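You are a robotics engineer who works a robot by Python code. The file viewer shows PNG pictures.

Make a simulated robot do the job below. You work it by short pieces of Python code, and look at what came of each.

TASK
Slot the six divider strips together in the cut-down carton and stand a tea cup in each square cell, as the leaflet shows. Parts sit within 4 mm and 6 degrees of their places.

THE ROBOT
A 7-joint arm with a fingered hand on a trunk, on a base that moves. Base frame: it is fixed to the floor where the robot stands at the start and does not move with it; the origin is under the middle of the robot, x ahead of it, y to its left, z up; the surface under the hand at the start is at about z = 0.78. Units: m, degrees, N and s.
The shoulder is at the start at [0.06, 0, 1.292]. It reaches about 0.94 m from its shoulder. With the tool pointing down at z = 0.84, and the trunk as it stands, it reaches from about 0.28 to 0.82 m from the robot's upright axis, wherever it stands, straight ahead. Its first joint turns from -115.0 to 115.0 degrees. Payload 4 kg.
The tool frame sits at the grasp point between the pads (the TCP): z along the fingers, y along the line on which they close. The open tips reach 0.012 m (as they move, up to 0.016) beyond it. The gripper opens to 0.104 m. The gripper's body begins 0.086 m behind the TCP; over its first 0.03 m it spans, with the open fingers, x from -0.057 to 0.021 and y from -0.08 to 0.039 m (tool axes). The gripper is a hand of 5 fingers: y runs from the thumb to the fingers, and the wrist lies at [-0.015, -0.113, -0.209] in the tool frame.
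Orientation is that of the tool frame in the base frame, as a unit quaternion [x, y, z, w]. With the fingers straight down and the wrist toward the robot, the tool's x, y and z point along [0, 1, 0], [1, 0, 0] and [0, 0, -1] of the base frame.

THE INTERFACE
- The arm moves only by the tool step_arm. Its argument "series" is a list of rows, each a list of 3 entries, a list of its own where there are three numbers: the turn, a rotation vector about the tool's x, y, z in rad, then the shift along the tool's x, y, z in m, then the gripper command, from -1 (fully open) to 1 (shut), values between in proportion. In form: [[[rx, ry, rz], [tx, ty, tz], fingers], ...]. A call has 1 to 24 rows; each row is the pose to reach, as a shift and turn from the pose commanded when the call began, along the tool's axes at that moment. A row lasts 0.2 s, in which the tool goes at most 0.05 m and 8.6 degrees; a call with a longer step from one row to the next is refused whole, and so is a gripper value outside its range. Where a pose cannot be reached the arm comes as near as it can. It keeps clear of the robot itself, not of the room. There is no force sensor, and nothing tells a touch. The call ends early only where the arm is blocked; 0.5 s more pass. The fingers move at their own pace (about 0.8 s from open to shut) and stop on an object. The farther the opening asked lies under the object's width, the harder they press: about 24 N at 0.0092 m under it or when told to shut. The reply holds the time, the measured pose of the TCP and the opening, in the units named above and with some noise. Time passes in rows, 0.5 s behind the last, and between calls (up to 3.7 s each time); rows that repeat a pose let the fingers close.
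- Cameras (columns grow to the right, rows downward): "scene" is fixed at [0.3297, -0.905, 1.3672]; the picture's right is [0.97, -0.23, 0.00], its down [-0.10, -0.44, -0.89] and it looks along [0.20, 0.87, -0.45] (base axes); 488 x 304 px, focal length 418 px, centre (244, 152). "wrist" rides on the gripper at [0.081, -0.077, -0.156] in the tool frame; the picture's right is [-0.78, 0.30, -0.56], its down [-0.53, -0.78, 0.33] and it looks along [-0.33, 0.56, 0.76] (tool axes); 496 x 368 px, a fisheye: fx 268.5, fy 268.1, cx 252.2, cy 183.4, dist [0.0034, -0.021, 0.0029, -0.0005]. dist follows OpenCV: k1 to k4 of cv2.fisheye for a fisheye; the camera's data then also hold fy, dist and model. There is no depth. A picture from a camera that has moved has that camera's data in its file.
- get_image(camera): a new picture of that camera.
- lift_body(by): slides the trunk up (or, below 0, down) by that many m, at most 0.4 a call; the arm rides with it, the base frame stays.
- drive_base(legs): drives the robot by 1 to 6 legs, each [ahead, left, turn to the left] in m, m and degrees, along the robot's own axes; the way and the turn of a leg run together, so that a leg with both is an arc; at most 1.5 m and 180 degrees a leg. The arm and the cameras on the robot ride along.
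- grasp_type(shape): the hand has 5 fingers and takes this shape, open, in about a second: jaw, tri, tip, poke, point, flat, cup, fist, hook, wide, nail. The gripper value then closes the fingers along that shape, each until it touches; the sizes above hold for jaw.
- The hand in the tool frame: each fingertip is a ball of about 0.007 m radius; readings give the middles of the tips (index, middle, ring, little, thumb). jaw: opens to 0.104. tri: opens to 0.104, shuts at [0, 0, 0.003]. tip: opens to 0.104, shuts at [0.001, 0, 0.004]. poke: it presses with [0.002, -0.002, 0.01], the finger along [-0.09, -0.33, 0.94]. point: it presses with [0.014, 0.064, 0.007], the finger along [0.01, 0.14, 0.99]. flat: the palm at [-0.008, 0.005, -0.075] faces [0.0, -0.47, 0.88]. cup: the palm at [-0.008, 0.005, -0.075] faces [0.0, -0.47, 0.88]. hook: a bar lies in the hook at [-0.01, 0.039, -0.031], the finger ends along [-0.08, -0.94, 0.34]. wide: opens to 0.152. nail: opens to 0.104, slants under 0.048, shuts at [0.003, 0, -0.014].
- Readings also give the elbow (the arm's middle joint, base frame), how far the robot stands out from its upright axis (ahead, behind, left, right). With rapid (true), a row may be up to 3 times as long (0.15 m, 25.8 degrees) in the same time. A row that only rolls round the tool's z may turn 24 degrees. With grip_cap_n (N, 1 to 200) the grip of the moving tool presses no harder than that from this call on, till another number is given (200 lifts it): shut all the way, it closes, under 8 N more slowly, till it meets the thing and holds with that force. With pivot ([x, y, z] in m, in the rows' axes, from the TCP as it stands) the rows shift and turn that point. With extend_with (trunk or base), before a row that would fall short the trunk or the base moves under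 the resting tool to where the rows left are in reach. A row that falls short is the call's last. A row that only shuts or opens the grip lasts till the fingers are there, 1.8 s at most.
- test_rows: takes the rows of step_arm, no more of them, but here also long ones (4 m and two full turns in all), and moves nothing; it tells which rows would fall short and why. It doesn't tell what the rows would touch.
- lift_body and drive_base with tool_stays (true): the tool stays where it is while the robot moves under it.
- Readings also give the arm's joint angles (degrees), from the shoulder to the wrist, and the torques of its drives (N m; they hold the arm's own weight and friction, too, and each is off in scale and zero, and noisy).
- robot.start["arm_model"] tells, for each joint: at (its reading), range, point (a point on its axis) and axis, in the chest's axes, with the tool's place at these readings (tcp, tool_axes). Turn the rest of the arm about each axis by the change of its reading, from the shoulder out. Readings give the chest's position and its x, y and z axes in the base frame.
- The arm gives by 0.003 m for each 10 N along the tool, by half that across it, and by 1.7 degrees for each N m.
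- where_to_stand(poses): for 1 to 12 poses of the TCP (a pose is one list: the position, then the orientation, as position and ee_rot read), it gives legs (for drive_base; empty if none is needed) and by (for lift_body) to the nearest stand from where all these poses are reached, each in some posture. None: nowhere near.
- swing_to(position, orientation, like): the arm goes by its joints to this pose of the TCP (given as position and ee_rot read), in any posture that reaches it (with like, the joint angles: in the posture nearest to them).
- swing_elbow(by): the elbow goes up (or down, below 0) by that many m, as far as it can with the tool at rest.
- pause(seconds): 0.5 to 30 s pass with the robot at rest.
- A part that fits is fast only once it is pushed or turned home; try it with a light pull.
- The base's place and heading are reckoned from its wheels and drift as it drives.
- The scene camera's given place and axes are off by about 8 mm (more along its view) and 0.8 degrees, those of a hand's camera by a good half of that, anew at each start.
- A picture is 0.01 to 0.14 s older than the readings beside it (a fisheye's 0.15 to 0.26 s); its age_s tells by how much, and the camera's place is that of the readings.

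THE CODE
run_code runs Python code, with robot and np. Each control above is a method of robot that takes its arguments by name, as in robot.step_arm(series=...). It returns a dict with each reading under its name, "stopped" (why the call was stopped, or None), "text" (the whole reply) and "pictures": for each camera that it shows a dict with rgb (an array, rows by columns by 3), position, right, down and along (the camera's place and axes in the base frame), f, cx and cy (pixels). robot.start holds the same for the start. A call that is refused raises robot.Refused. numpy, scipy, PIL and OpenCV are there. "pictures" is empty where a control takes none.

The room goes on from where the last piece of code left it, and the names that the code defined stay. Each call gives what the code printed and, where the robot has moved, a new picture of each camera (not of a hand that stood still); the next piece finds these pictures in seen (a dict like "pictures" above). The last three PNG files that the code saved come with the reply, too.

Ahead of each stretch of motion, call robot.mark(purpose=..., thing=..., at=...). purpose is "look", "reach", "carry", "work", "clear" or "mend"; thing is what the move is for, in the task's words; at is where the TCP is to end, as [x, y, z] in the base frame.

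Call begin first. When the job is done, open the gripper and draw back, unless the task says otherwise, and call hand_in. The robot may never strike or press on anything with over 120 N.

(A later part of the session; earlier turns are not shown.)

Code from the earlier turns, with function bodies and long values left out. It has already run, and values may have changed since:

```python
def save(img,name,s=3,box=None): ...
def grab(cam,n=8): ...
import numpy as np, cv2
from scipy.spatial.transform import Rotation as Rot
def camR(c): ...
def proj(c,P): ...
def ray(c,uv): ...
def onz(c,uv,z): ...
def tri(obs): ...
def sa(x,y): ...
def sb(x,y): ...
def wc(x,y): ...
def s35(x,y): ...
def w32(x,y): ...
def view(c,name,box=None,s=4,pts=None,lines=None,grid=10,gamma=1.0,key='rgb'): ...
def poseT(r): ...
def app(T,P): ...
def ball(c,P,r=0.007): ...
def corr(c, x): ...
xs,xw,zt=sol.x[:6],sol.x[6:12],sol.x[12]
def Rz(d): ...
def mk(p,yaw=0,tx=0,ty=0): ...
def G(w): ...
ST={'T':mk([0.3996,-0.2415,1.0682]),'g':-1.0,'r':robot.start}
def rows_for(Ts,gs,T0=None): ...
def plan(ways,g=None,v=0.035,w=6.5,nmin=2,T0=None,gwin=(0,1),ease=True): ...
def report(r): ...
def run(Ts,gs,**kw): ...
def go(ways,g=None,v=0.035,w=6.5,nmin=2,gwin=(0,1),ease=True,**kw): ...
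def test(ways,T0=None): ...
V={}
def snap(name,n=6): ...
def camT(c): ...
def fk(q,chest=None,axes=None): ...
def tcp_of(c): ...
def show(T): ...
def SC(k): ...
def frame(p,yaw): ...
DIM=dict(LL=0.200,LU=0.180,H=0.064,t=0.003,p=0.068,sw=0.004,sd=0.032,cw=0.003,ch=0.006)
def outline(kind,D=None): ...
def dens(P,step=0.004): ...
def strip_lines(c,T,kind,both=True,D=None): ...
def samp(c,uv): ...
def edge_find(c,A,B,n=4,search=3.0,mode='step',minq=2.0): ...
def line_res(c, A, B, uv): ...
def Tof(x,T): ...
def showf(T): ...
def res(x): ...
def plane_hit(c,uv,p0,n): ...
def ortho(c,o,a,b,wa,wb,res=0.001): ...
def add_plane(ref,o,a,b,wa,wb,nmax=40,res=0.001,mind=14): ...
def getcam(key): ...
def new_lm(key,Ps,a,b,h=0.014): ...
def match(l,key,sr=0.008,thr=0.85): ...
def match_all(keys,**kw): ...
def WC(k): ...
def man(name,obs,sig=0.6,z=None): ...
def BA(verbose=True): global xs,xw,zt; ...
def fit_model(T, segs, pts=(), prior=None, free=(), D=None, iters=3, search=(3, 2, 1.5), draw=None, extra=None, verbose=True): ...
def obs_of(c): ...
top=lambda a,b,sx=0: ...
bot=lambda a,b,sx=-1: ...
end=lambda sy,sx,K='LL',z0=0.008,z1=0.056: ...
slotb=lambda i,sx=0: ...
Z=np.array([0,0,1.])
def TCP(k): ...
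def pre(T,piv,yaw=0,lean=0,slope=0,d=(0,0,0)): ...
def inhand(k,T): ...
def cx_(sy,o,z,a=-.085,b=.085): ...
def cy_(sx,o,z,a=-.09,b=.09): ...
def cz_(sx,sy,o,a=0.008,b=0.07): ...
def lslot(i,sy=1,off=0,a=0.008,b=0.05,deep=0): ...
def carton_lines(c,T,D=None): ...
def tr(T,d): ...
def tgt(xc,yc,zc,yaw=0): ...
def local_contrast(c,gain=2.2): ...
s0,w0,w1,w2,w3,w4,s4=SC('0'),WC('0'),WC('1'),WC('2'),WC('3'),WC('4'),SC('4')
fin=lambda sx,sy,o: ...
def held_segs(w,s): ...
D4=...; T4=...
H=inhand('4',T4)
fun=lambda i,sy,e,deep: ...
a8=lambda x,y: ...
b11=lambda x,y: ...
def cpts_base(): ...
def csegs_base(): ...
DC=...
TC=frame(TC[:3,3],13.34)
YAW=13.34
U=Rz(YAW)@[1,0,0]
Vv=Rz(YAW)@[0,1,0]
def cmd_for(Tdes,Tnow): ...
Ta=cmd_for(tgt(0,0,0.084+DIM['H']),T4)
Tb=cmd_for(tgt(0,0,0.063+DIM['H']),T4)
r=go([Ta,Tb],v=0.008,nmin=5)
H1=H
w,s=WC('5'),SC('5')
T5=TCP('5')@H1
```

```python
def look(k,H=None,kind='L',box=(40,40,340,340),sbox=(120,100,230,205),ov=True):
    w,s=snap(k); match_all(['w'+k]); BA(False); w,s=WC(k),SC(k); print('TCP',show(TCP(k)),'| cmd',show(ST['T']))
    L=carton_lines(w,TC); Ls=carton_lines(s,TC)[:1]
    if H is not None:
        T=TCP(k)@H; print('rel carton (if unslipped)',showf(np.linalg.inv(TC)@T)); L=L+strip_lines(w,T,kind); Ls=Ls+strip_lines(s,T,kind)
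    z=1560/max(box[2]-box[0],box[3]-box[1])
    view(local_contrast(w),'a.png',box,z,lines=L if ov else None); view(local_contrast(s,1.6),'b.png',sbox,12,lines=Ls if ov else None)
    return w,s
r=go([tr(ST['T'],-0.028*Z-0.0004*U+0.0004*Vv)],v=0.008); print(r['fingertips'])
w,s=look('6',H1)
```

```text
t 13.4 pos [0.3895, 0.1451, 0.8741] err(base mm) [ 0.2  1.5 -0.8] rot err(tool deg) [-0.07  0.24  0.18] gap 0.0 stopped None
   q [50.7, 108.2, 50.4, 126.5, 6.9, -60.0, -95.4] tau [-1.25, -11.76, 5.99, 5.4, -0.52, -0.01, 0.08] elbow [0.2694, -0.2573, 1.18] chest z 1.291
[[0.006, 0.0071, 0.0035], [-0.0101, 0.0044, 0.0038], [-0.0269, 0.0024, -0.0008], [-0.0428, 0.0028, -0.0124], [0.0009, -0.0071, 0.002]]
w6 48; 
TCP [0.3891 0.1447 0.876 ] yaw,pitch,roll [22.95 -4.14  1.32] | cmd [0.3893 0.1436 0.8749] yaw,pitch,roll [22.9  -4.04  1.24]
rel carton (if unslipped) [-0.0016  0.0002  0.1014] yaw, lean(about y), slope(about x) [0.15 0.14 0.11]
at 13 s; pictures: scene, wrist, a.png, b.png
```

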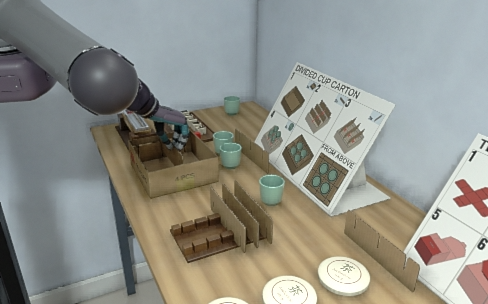

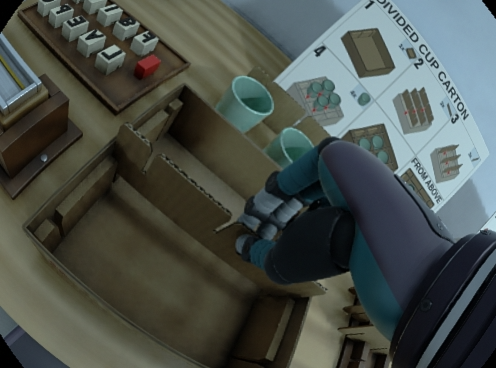

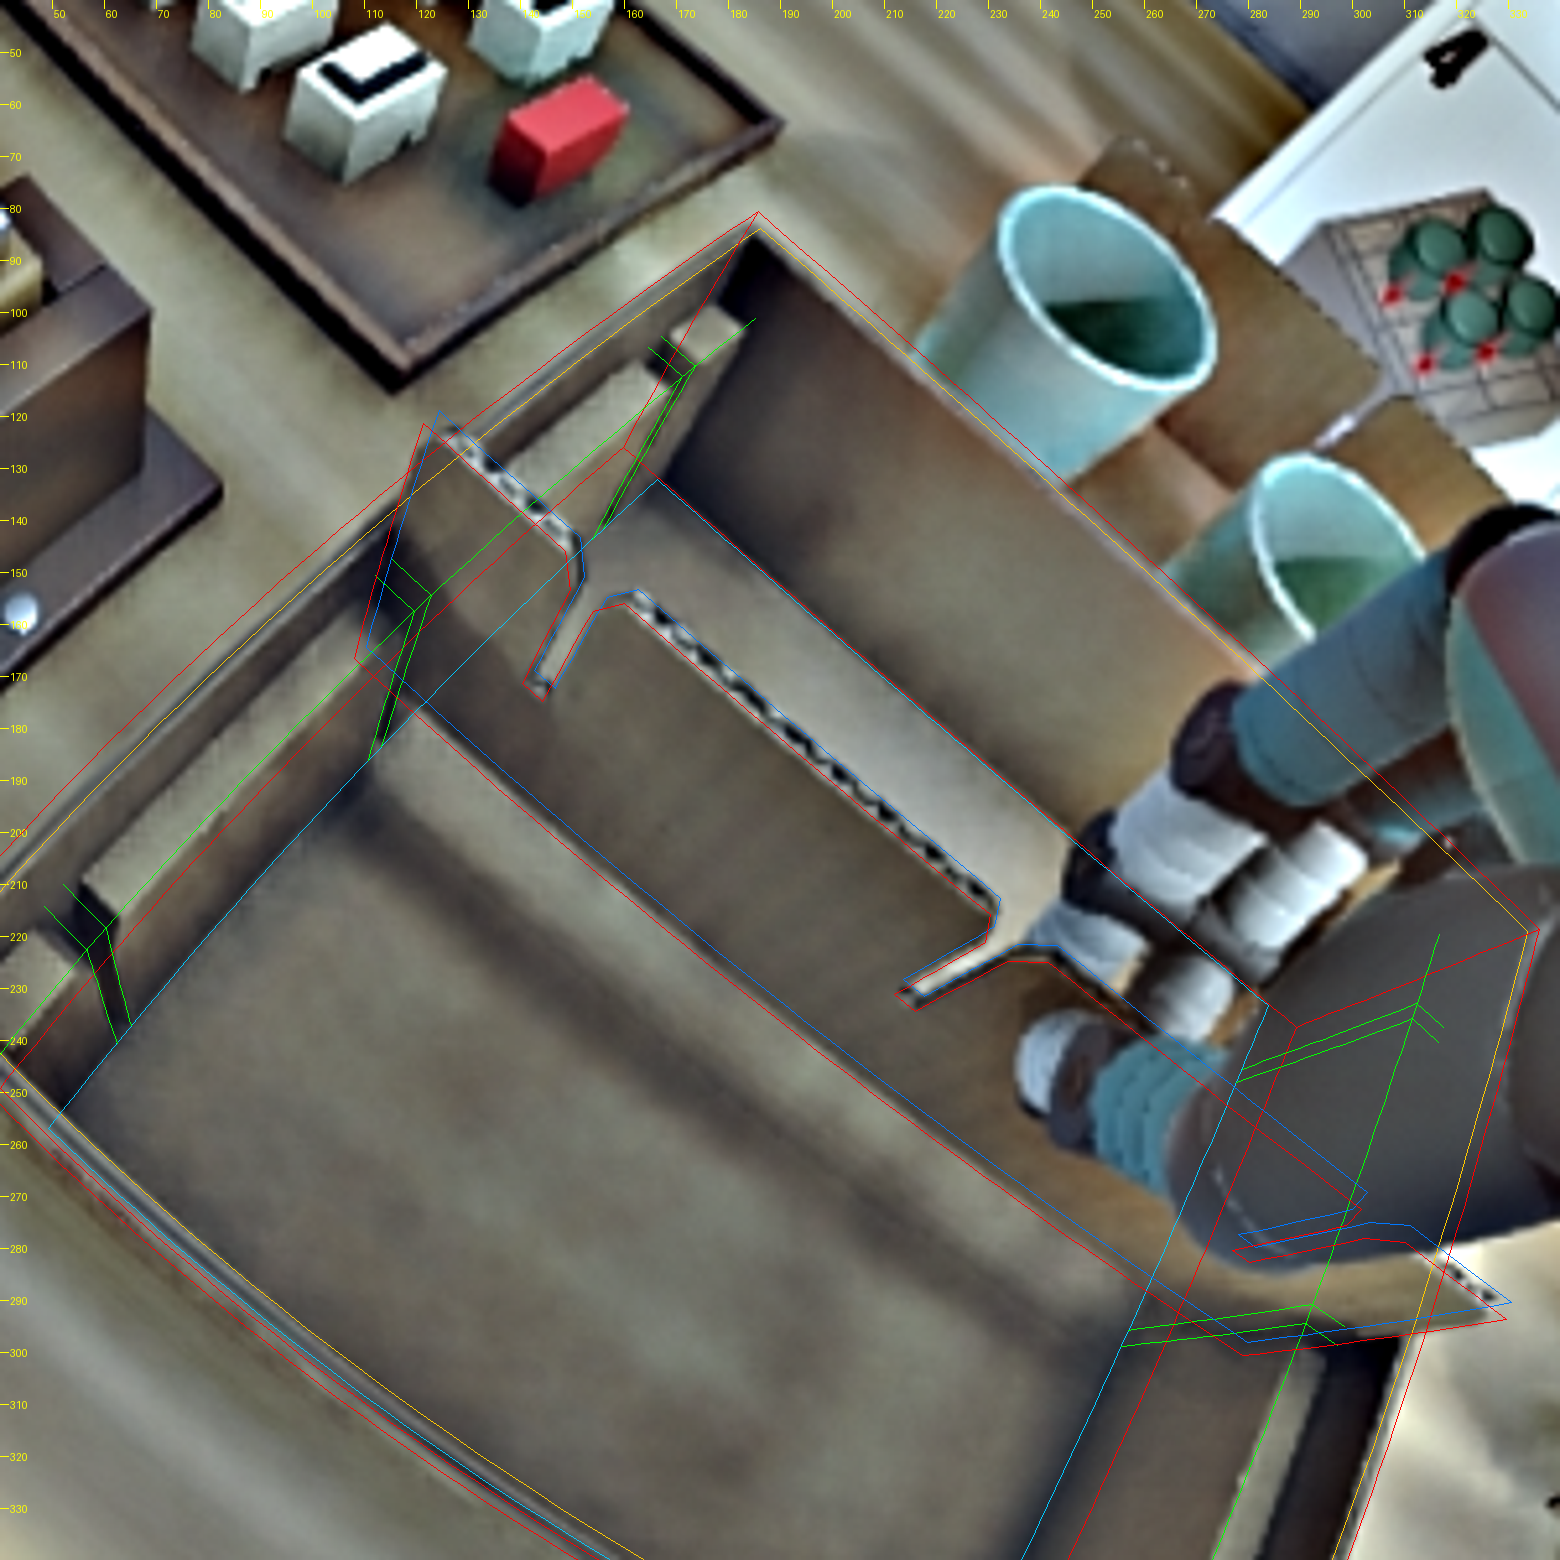

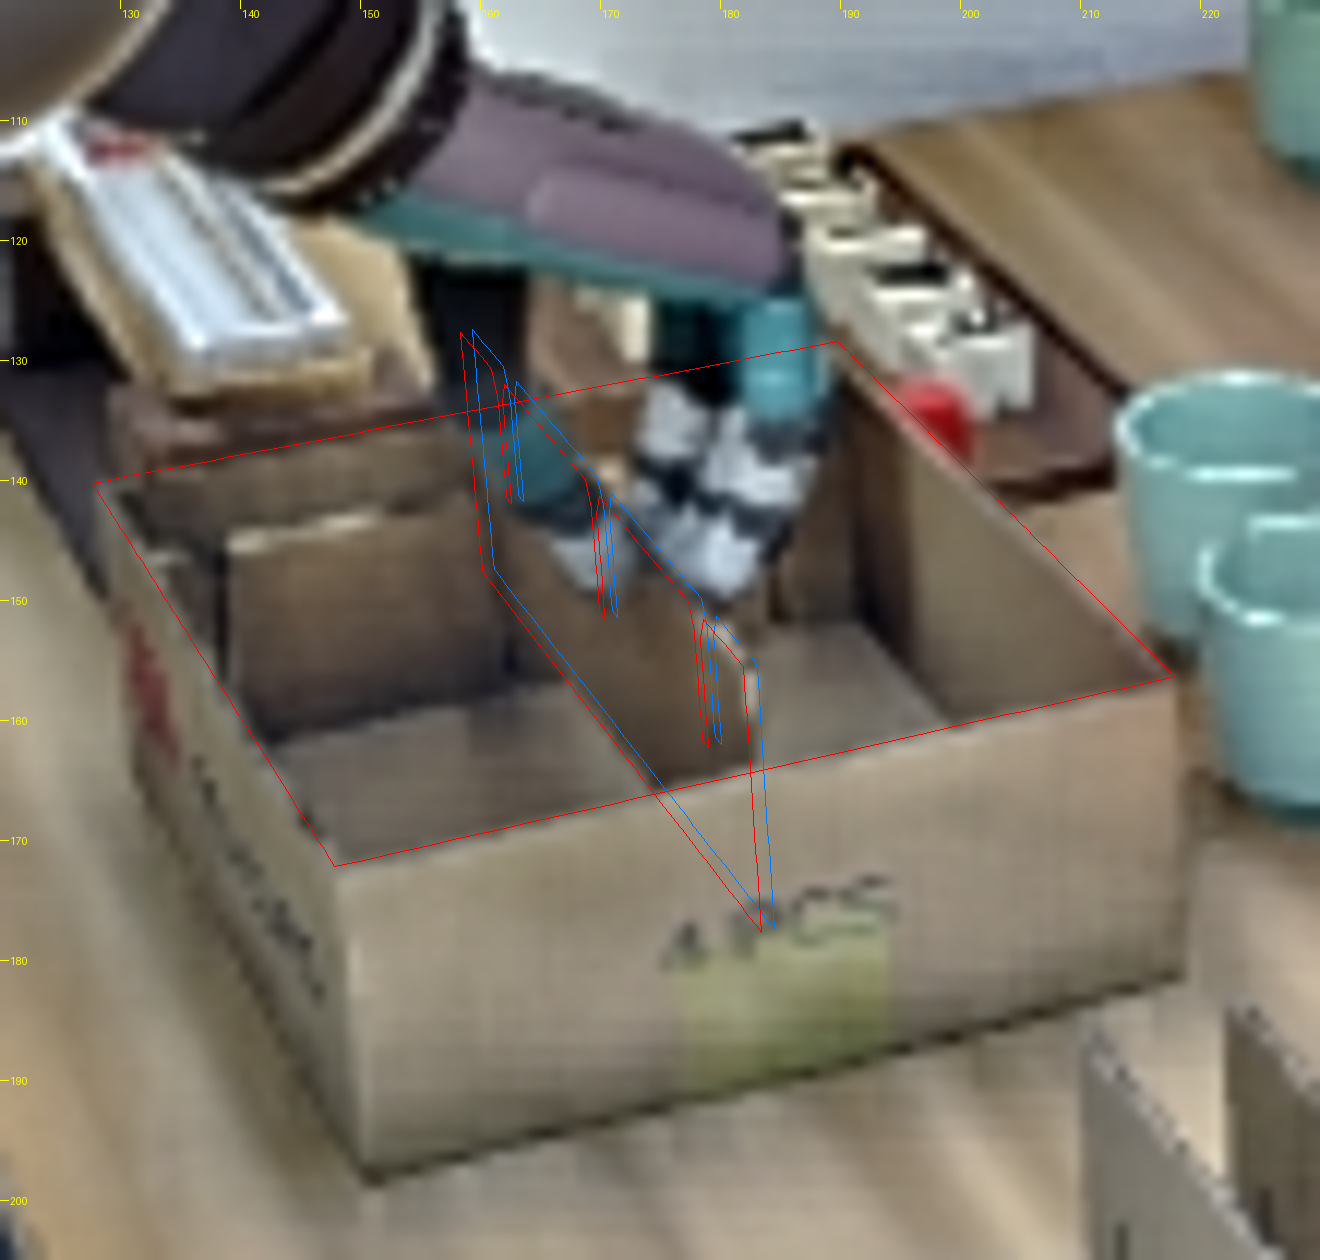

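```python
r=go([tr(ST['T'],-0.0325*Z+0.0006*U)],v=0.009); print(r['fingertips'])
w,s=look('7',H1,box=(40,30,370,340))
```

```text
t 14.8 pos [0.3904, 0.145, 0.8458] err(base mm) [0.6 1.2 3.4] rot err(tool deg) [-0.23  0.21  0.01] gap 0.0 stopped None
   q [47.6, 108.1, 46.1, 122.6, 2.3, -57.7, -89.2] tau [-1.68, -10.51, 3.07, 3.52, 0.75, 0.1, 0.01] elbow [0.2849, -0.2473, 1.1828] chest z 1.29
[[0.006, 0.0071, 0.0035], [-0.0104, 0.0041, 0.0032], [-0.0269, 0.0024, -0.0008], [-0.0428, 0.0028, -0.0124], [0.0009, -0.0071, 0.002]]
w7 51; 
TCP [0.3897 0.1448 0.8452] yaw,pitch,roll [22.95 -4.37  1.38] | cmd [0.3898 0.1438 0.8424] yaw,pitch,roll [22.9  -4.04  1.24]
rel carton (if unslipped) [-0.001   0.0001  0.0706] yaw, lean(about y), slope(about x) [ 0.15 -0.07  0.21]
at 15 s; pictures: scene, wrist, a.png, b.png
```

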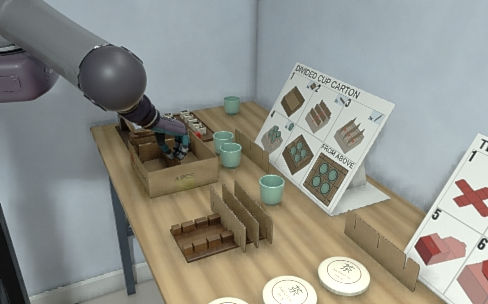

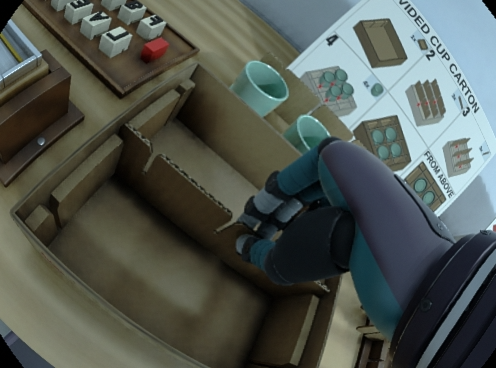

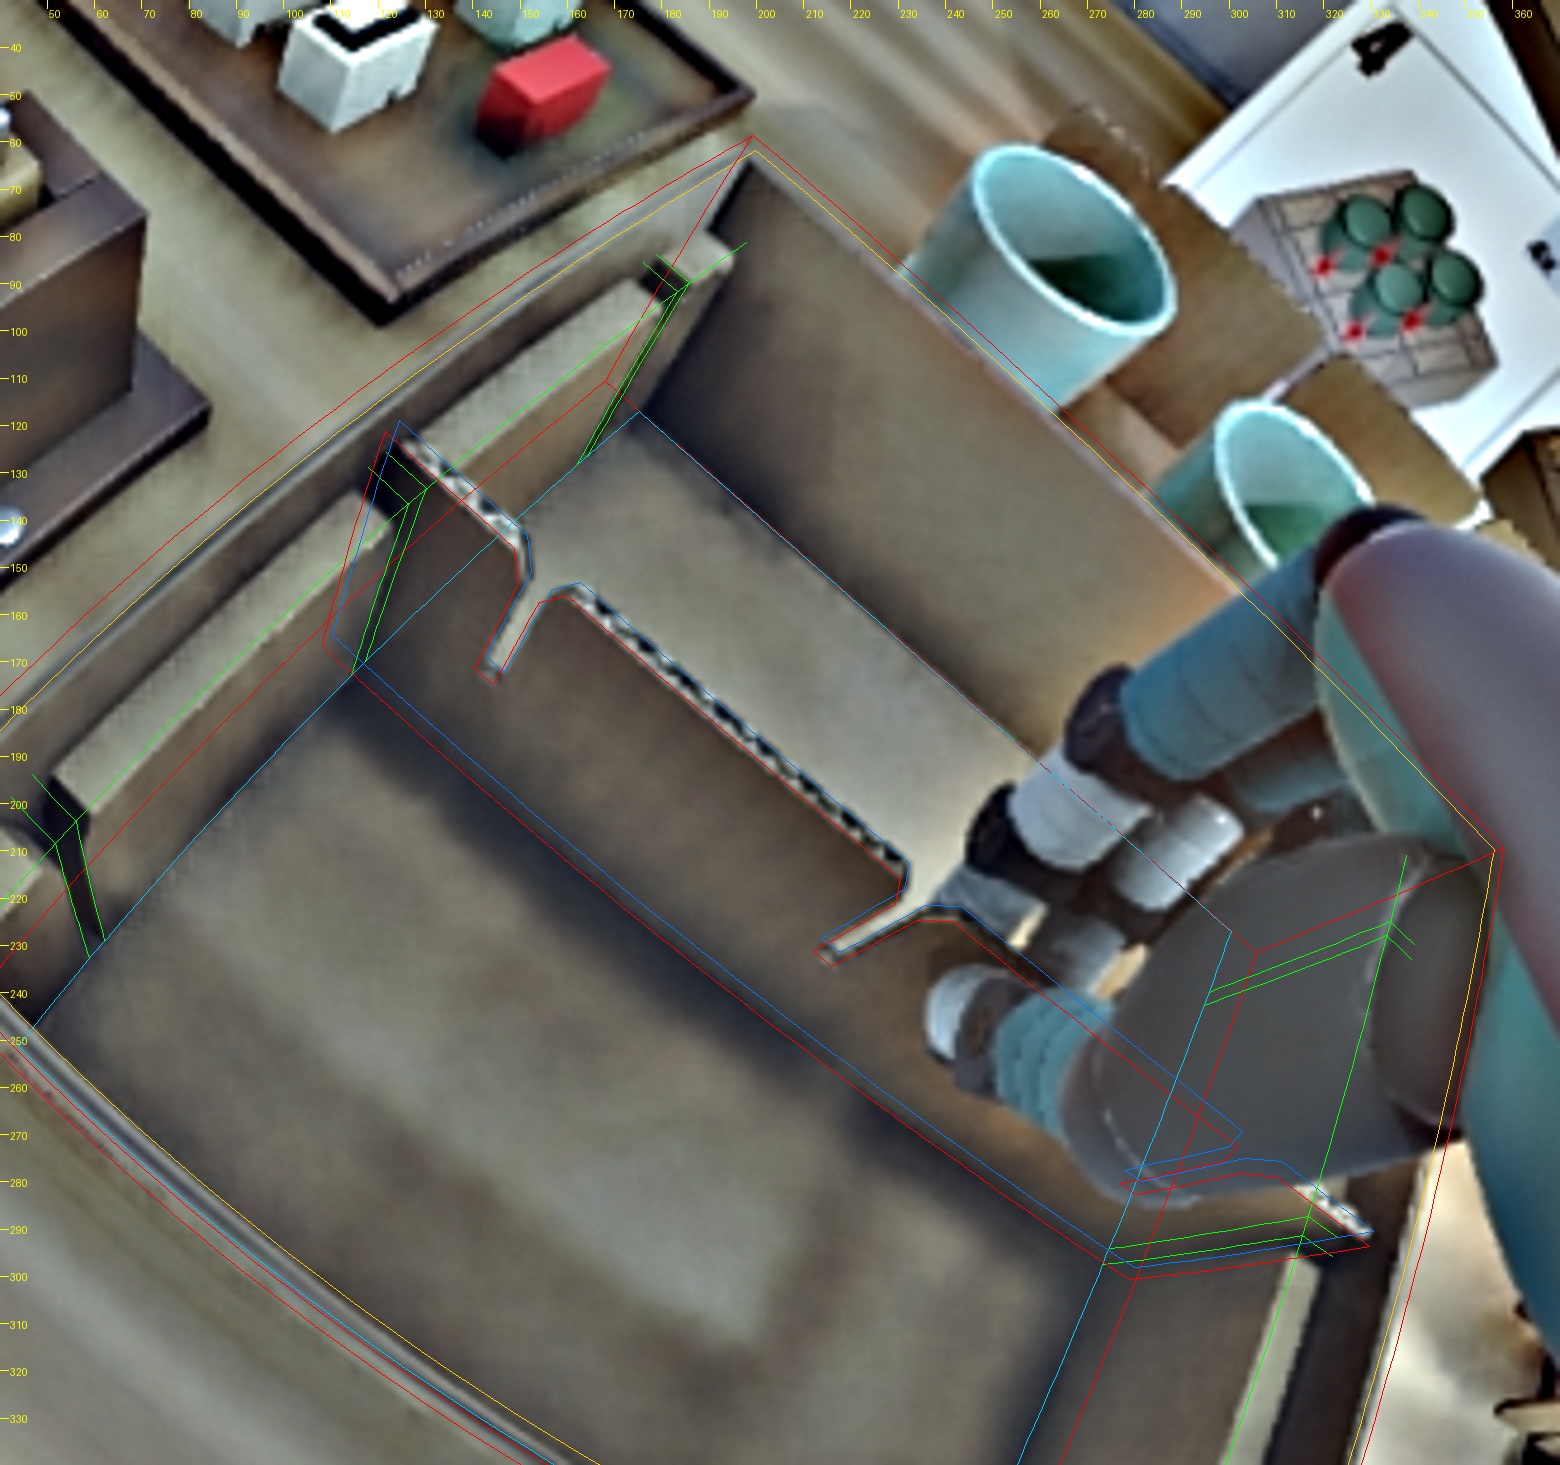

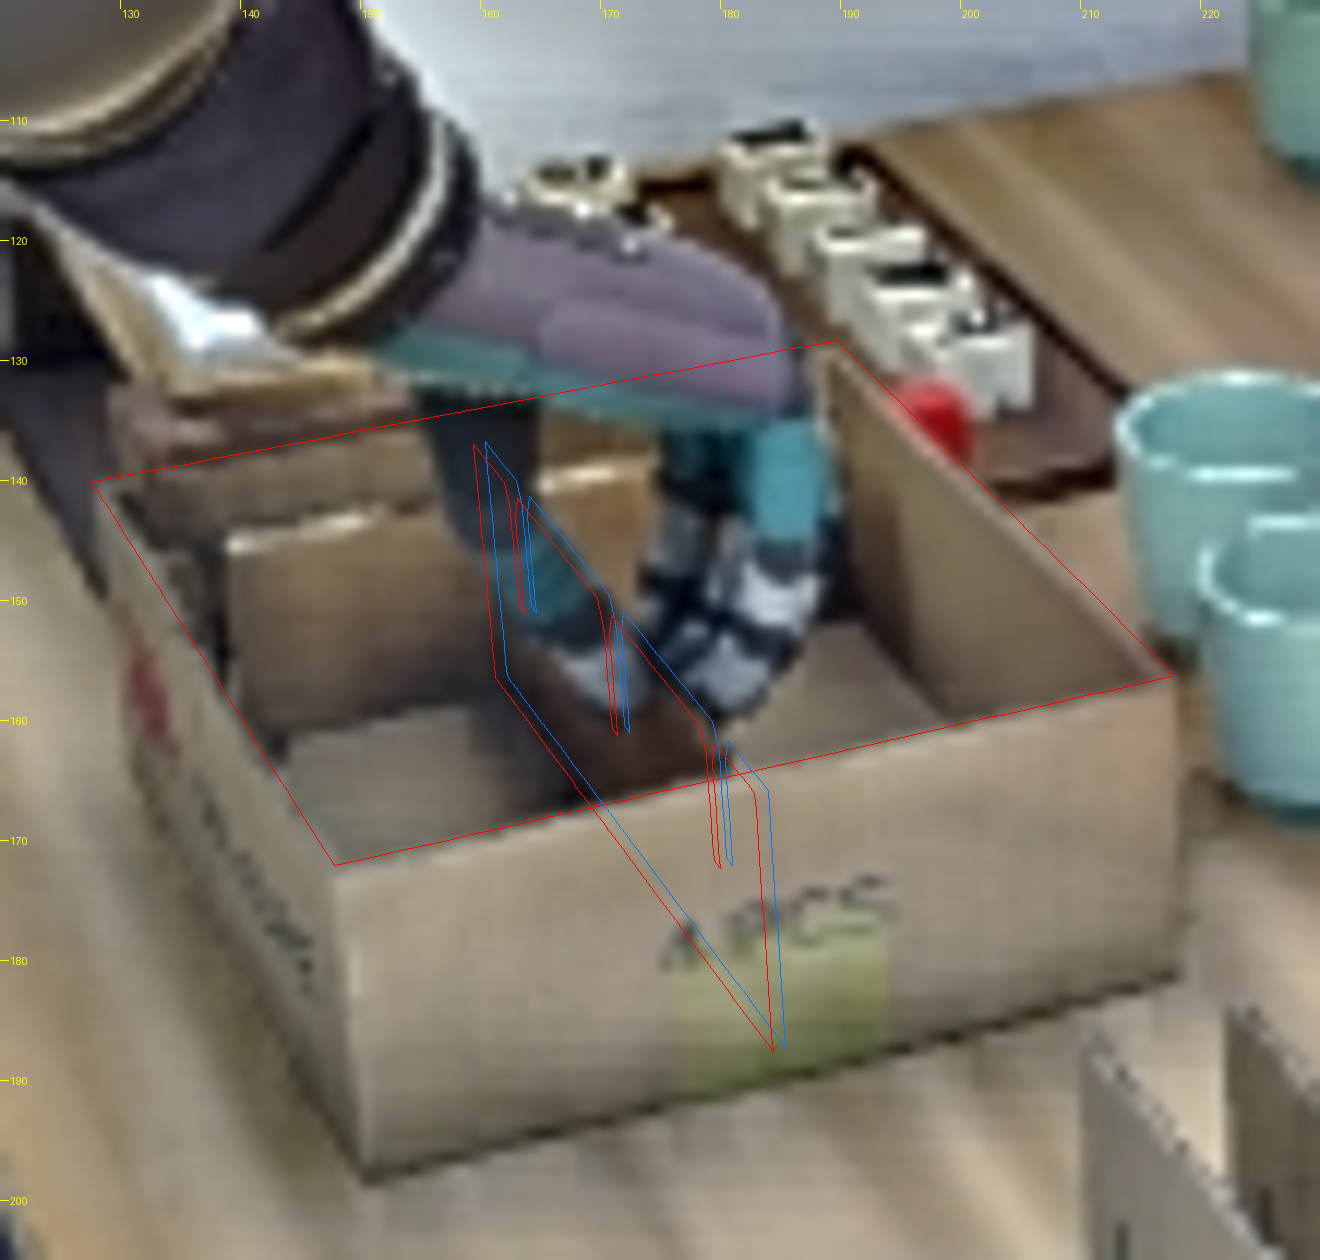

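```python
robot.mark(purpose='work',thing='press the first divider strip home',at=[float(a) for a in ST['T'][:3,3]])
r=go([tr(ST['T'],-0.002*Z)],v=0.009,nmin=1); print(r['fingertips'])
w,s=look('8',H1,box=(40,30,370,340))
def seated_segs(w): return [(w,top(.063,.012),4,'tex'),(w,top(.095,.078),1,'tex'),(w,top(-.082,-.094,0),1,'tex')]
def shift(c1,c2,box):
    a=c1['f32'].mean(2)[box[1]:box[3],box[0]:box[2]]; b=c2['f32'].mean(2)[box[1]:box[3],box[0]:box[2]]
    M=np.eye(2,3,dtype=np.float32); cc,M=cv2.findTransformECC(a.astype(np.float32),b.astype(np.float32),M,cv2.MOTION_TRANSLATION,(3,100,1e-6),None,1); return np.round(M[:,2],2),round(cc,3)
for nm,b in [('strip slot',(135,135,180,180)),('liner',(35,185,75,235)),('tray',(95,20,175,70)),('strip mid',(200,205,235,240))]: print(nm,shift(V['7']['w'],V['8']['w'],b))
```

```text
t 15.2 pos [0.3903, 0.145, 0.8456] err(base mm) [0.5 1.2 5.2] rot err(tool deg) [-0.19  0.05 -0.15] gap 0.0006 stopped None
   q [47.7, 108.1, 46.0, 122.5, 2.1, -57.6, -89.1] tau [-1.0, -9.38, 1.96, 2.35, 0.85, 0.04, 0.01] elbow [0.2849, -0.2473, 1.1828] chest z 1.29
[[0.006, 0.0071, 0.0035], [-0.011, 0.0036, 0.0032], [-0.0269, 0.0024, -0.0008], [-0.0428, 0.0028, -0.0124], [0.0009, -0.0071, 0.002]]
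w8 51; 
TCP [0.3896 0.1447 0.8448] yaw,pitch,roll [23.   -4.39  1.39] | cmd [0.3898 0.1438 0.8404] yaw,pitch,roll [22.9  -4.04  1.24]
rel carton (if unslipped) [-0.0011  0.0001  0.0702] yaw, lean(about y), slope(about x) [ 0.2  -0.09  0.22]
strip slot (array([ 0.22, -0.02], dtype=float32), 0.989)
liner (array([ 0.1 , -0.01], dtype=float32), 0.997)
tray (array([ 0.14, -0.05], dtype=float32), 0.997)
strip mid (array([0.13, 0.02], dtype=float32), 0.991)
at 15 s; pictures: scene, wrist, a.png, b.png
```

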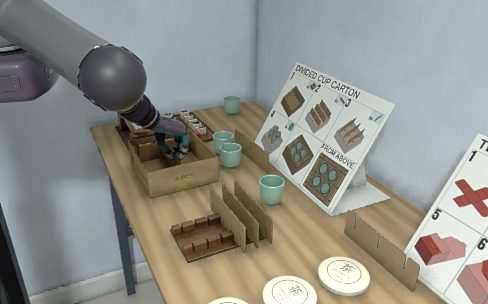

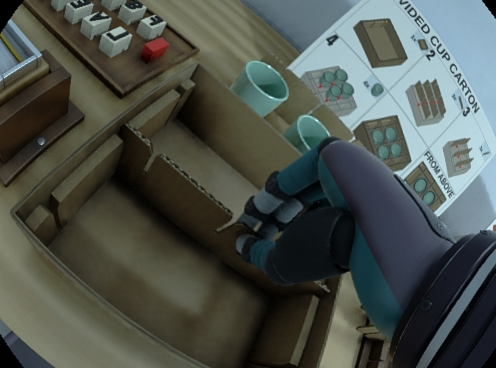

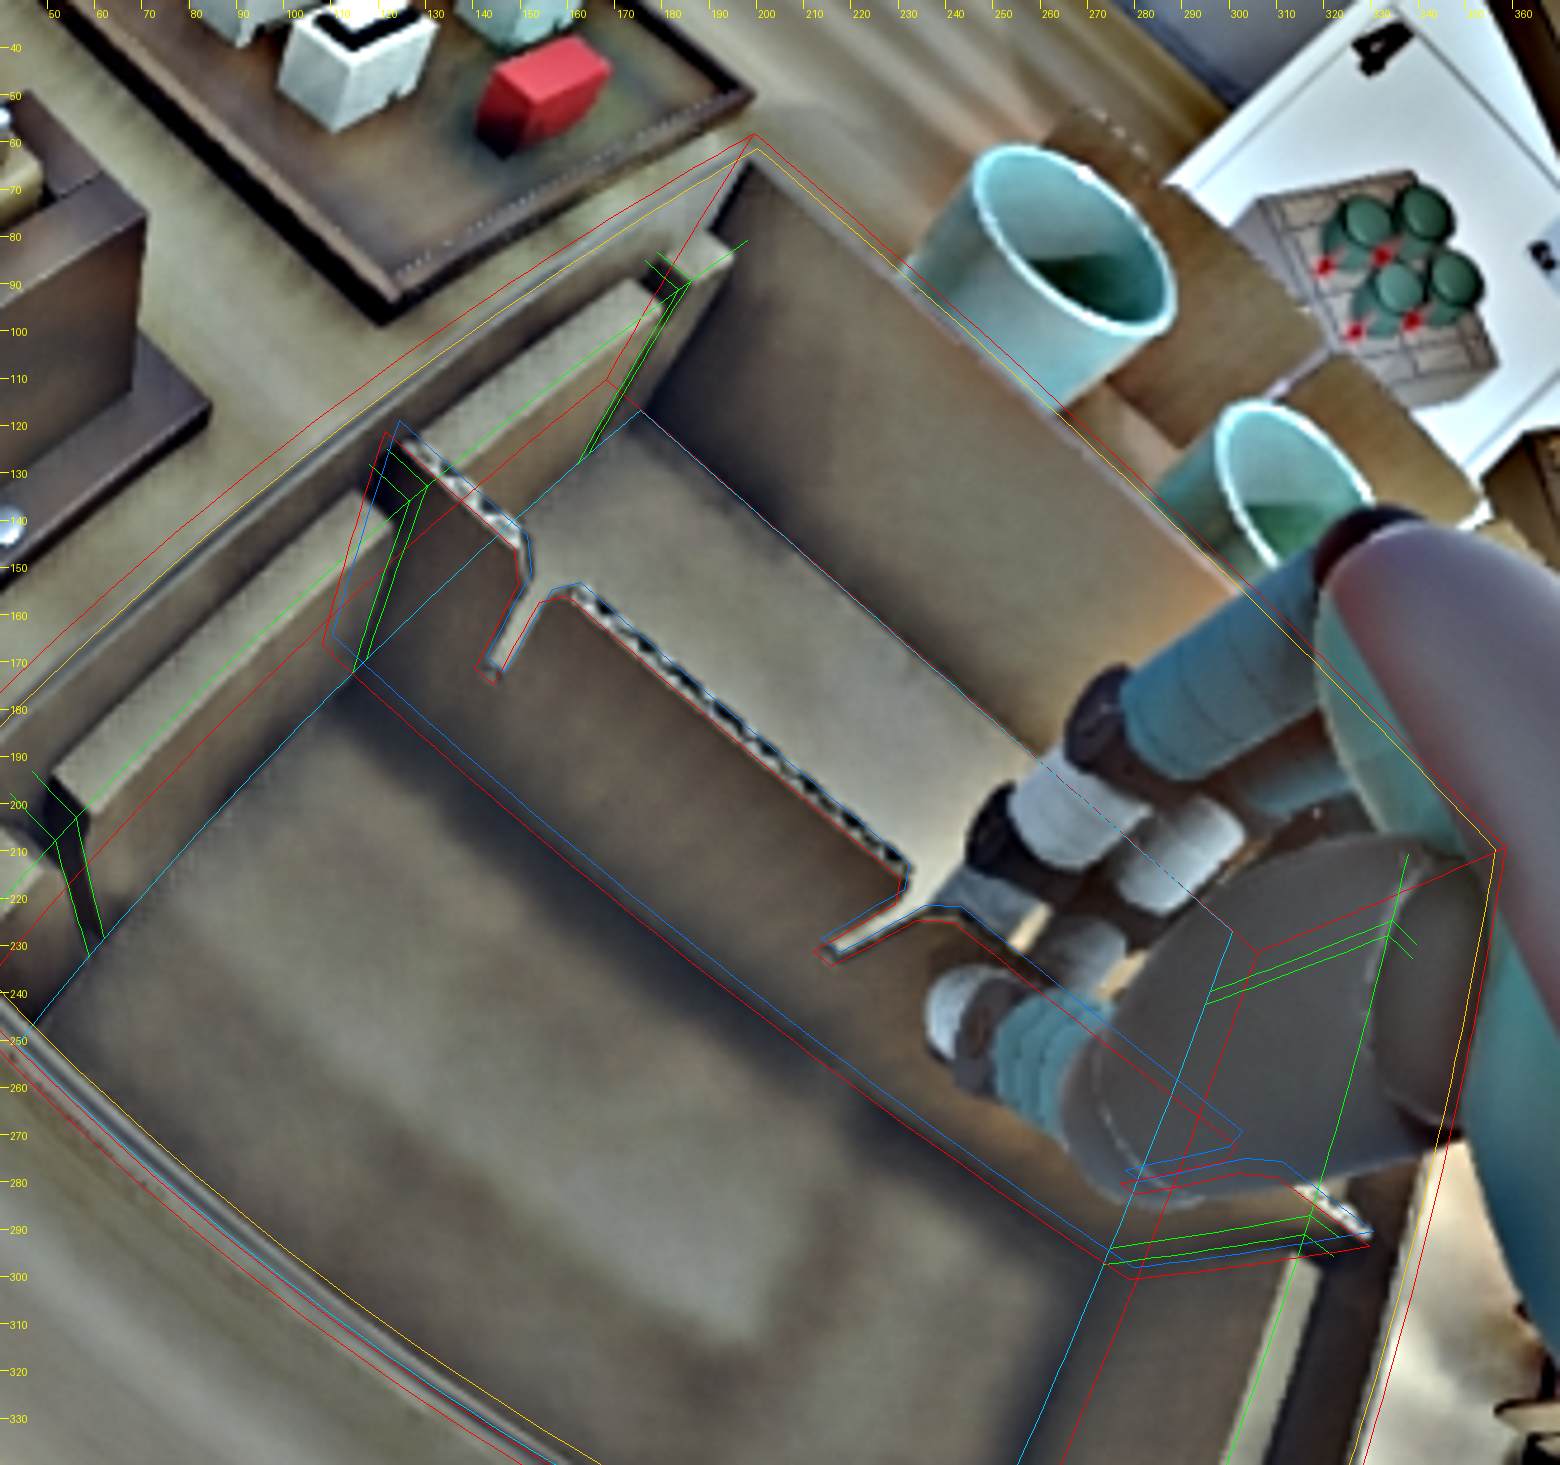

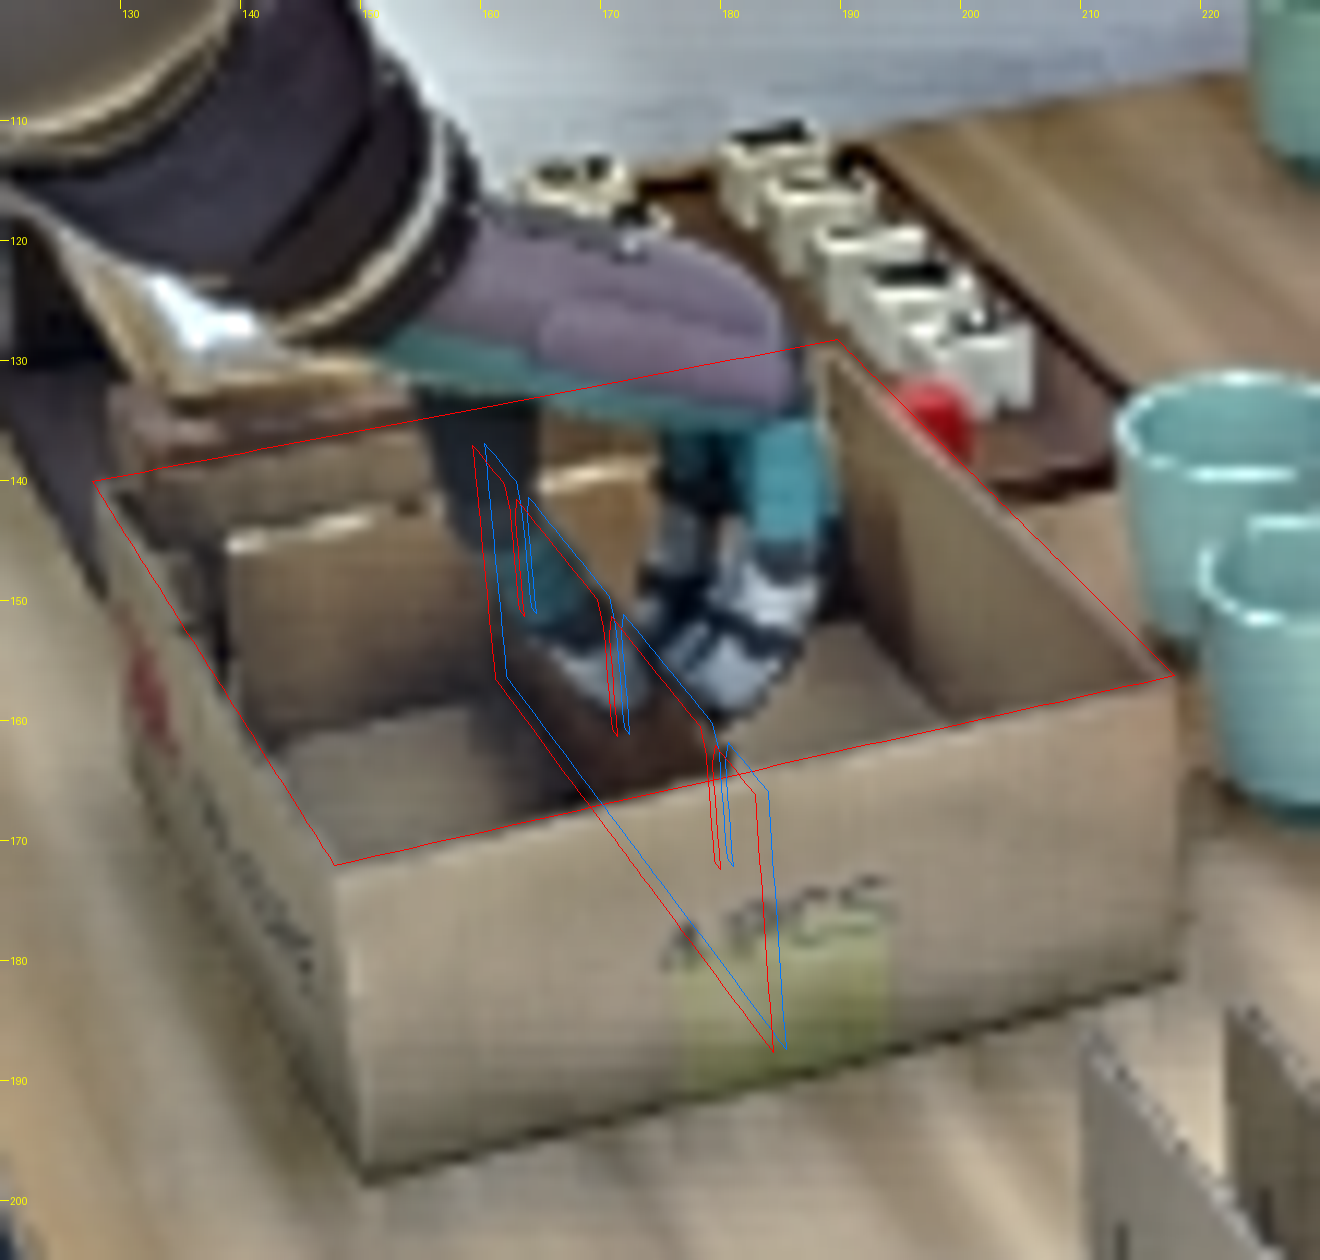

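```python
ZSEAT=0.8510
for k in '45678': 
    pass
BA()
s1,w0,w3,w4,w7,s3=SC('1'),WC('0'),WC('3'),WC('4'),WC('7'),SC('3')
Tl=frame([0.6215,0.1865,zt+0.0655],15)
pts=[(w4,slotb(0),np.array((271.3,142.3)),.6),(w0,slotb(0),np.array(wc(326,296)),.7),(w0,slotb(-1),np.array(wc(511,359)),.7),(WC('1'),slotb(-1),np.array((152.2,15.4)),.6),(s3,slotb(0),np.array((250.4,149.6)),.6),(w4,lambda D:[0,D['LL']/2-.002,0],np.array((233.5,88.8)),1)]
Tl,_=fit_model(Tl,[],pts,prior=[.01,.01,.002,.003,.003,.1],iters=1)
segs=[(s1,end(1,-1,z1=.04),1,'step'),(s1,end(-1,1),2,'step'),(s1,bot(.02,-.095),3,'step',.7),(s1,top(-.01,-.06,1),2,'step'),(w0,top(-.01,-.06,1),2,'step'),(w0,bot(-.02,-.09),2,'step',.7),(w4,top(.06,.01,1),2,'step'),(w7,top(.06,.01,1),2,'step'),(w7,top(-.01,-.06,1),2,'step'),(w4,end(1,-1,z1=.025),1,'step'),(WC('1'),end(-1,1,z1=.03),1,'step')]
TLl,_=fit_model(frame(Tl[:3,3],Rot.from_matrix(Tl[:3,:3]).as_euler('ZYX',degrees=True)[0]),segs,pts,prior=[.01,.01,.002,.003,.003,.1])
view(local_contrast(w7,1.5),'a.png',(220,30,380,170),9,lines=strip_lines(w7,TLl,'L')); view(local_contrast(s1,1.5),'b.png',(200,115,290,185),14,lines=strip_lines(s1,TLl,'L'))
view(V['4']['w'],'c.png',None,3.2,grid=20,gamma=0.8)
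```

```text
scene [-0.04  0.78  0.14 -2.72 -3.96  1.27] sd [0.09 0.14 0.15 2.41 1.73 1.88]
wrist [ 0.07  0.16 -0.15 -1.16 -0.65 -0.05] sd [0.14 0.09 0.08 0.42 0.63 0.95]
table 0.7824831616144724 0.0013098415137320065 med|r| 0.08199856964836272 n>3 2 1175
  0 [ 0.01  0.    0.    0.1  -0.2   0.19]
  1 [ 0.01 -0.02 -0.01 -0.56 -0.54  0.07]
  2 [-0.01 -0.01 -0.02  0.32  0.01  0.32]
  3 [-0.07  0.06  0.04  0.24  0.87 -0.31]
  4 [-0.06 -0.11 -0.03 -0.33  0.3   0.63]
  5 [ 0.01  0.04  0.06  0.12  0.05 -0.41]
  6 [ 0.06 -0.02 -0.04 -0.08 -0.3   0.02]
  7 [ 0.04  0.03 -0.    0.06 -0.14 -0.23]
  8 [ 0.01  0.03 -0.01  0.09 -0.13 -0.2 ]
[0.6214 0.1896 0.8454] yaw, lean(about y), slope(about x) [15.24 -0.   -0.  ] sd mm [1.36 0.69 1.2 ] deg [0.17 0.17 1.04] {}
  res px {} rest [-0.1  0.  -0.4 -0.1 -0.1  0.2  0.1 -0.8 -0.2  0.2  1.1  0.3]
[0.6231 0.19   0.8441] yaw, lean(about y), slope(about x) [14.97  0.01  0.02] sd mm [0.77 0.49 0.51] deg [0.16 0.17 0.44] {}
  res px {0: [-0.2], 1: [0.0, -0.5], 2: [0.1, 0.1, 0.3], 3: [0.2, 0.1], 4: [-0.0, -0.3], 5: [0.2, 0.3], 6: [-0.3, 0.1], 7: [-0.0, -0.0], 8: [-0.0, -0.0], 9: [0.3], 10: [-0.5]} rest [-0.3 -0.4  0.2 -0.2  0.3  0.2  0.4 -0.4  0.6  0.6  1.3  0.2]
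at 15 s; pictures: a.png, b.png, c.png
```

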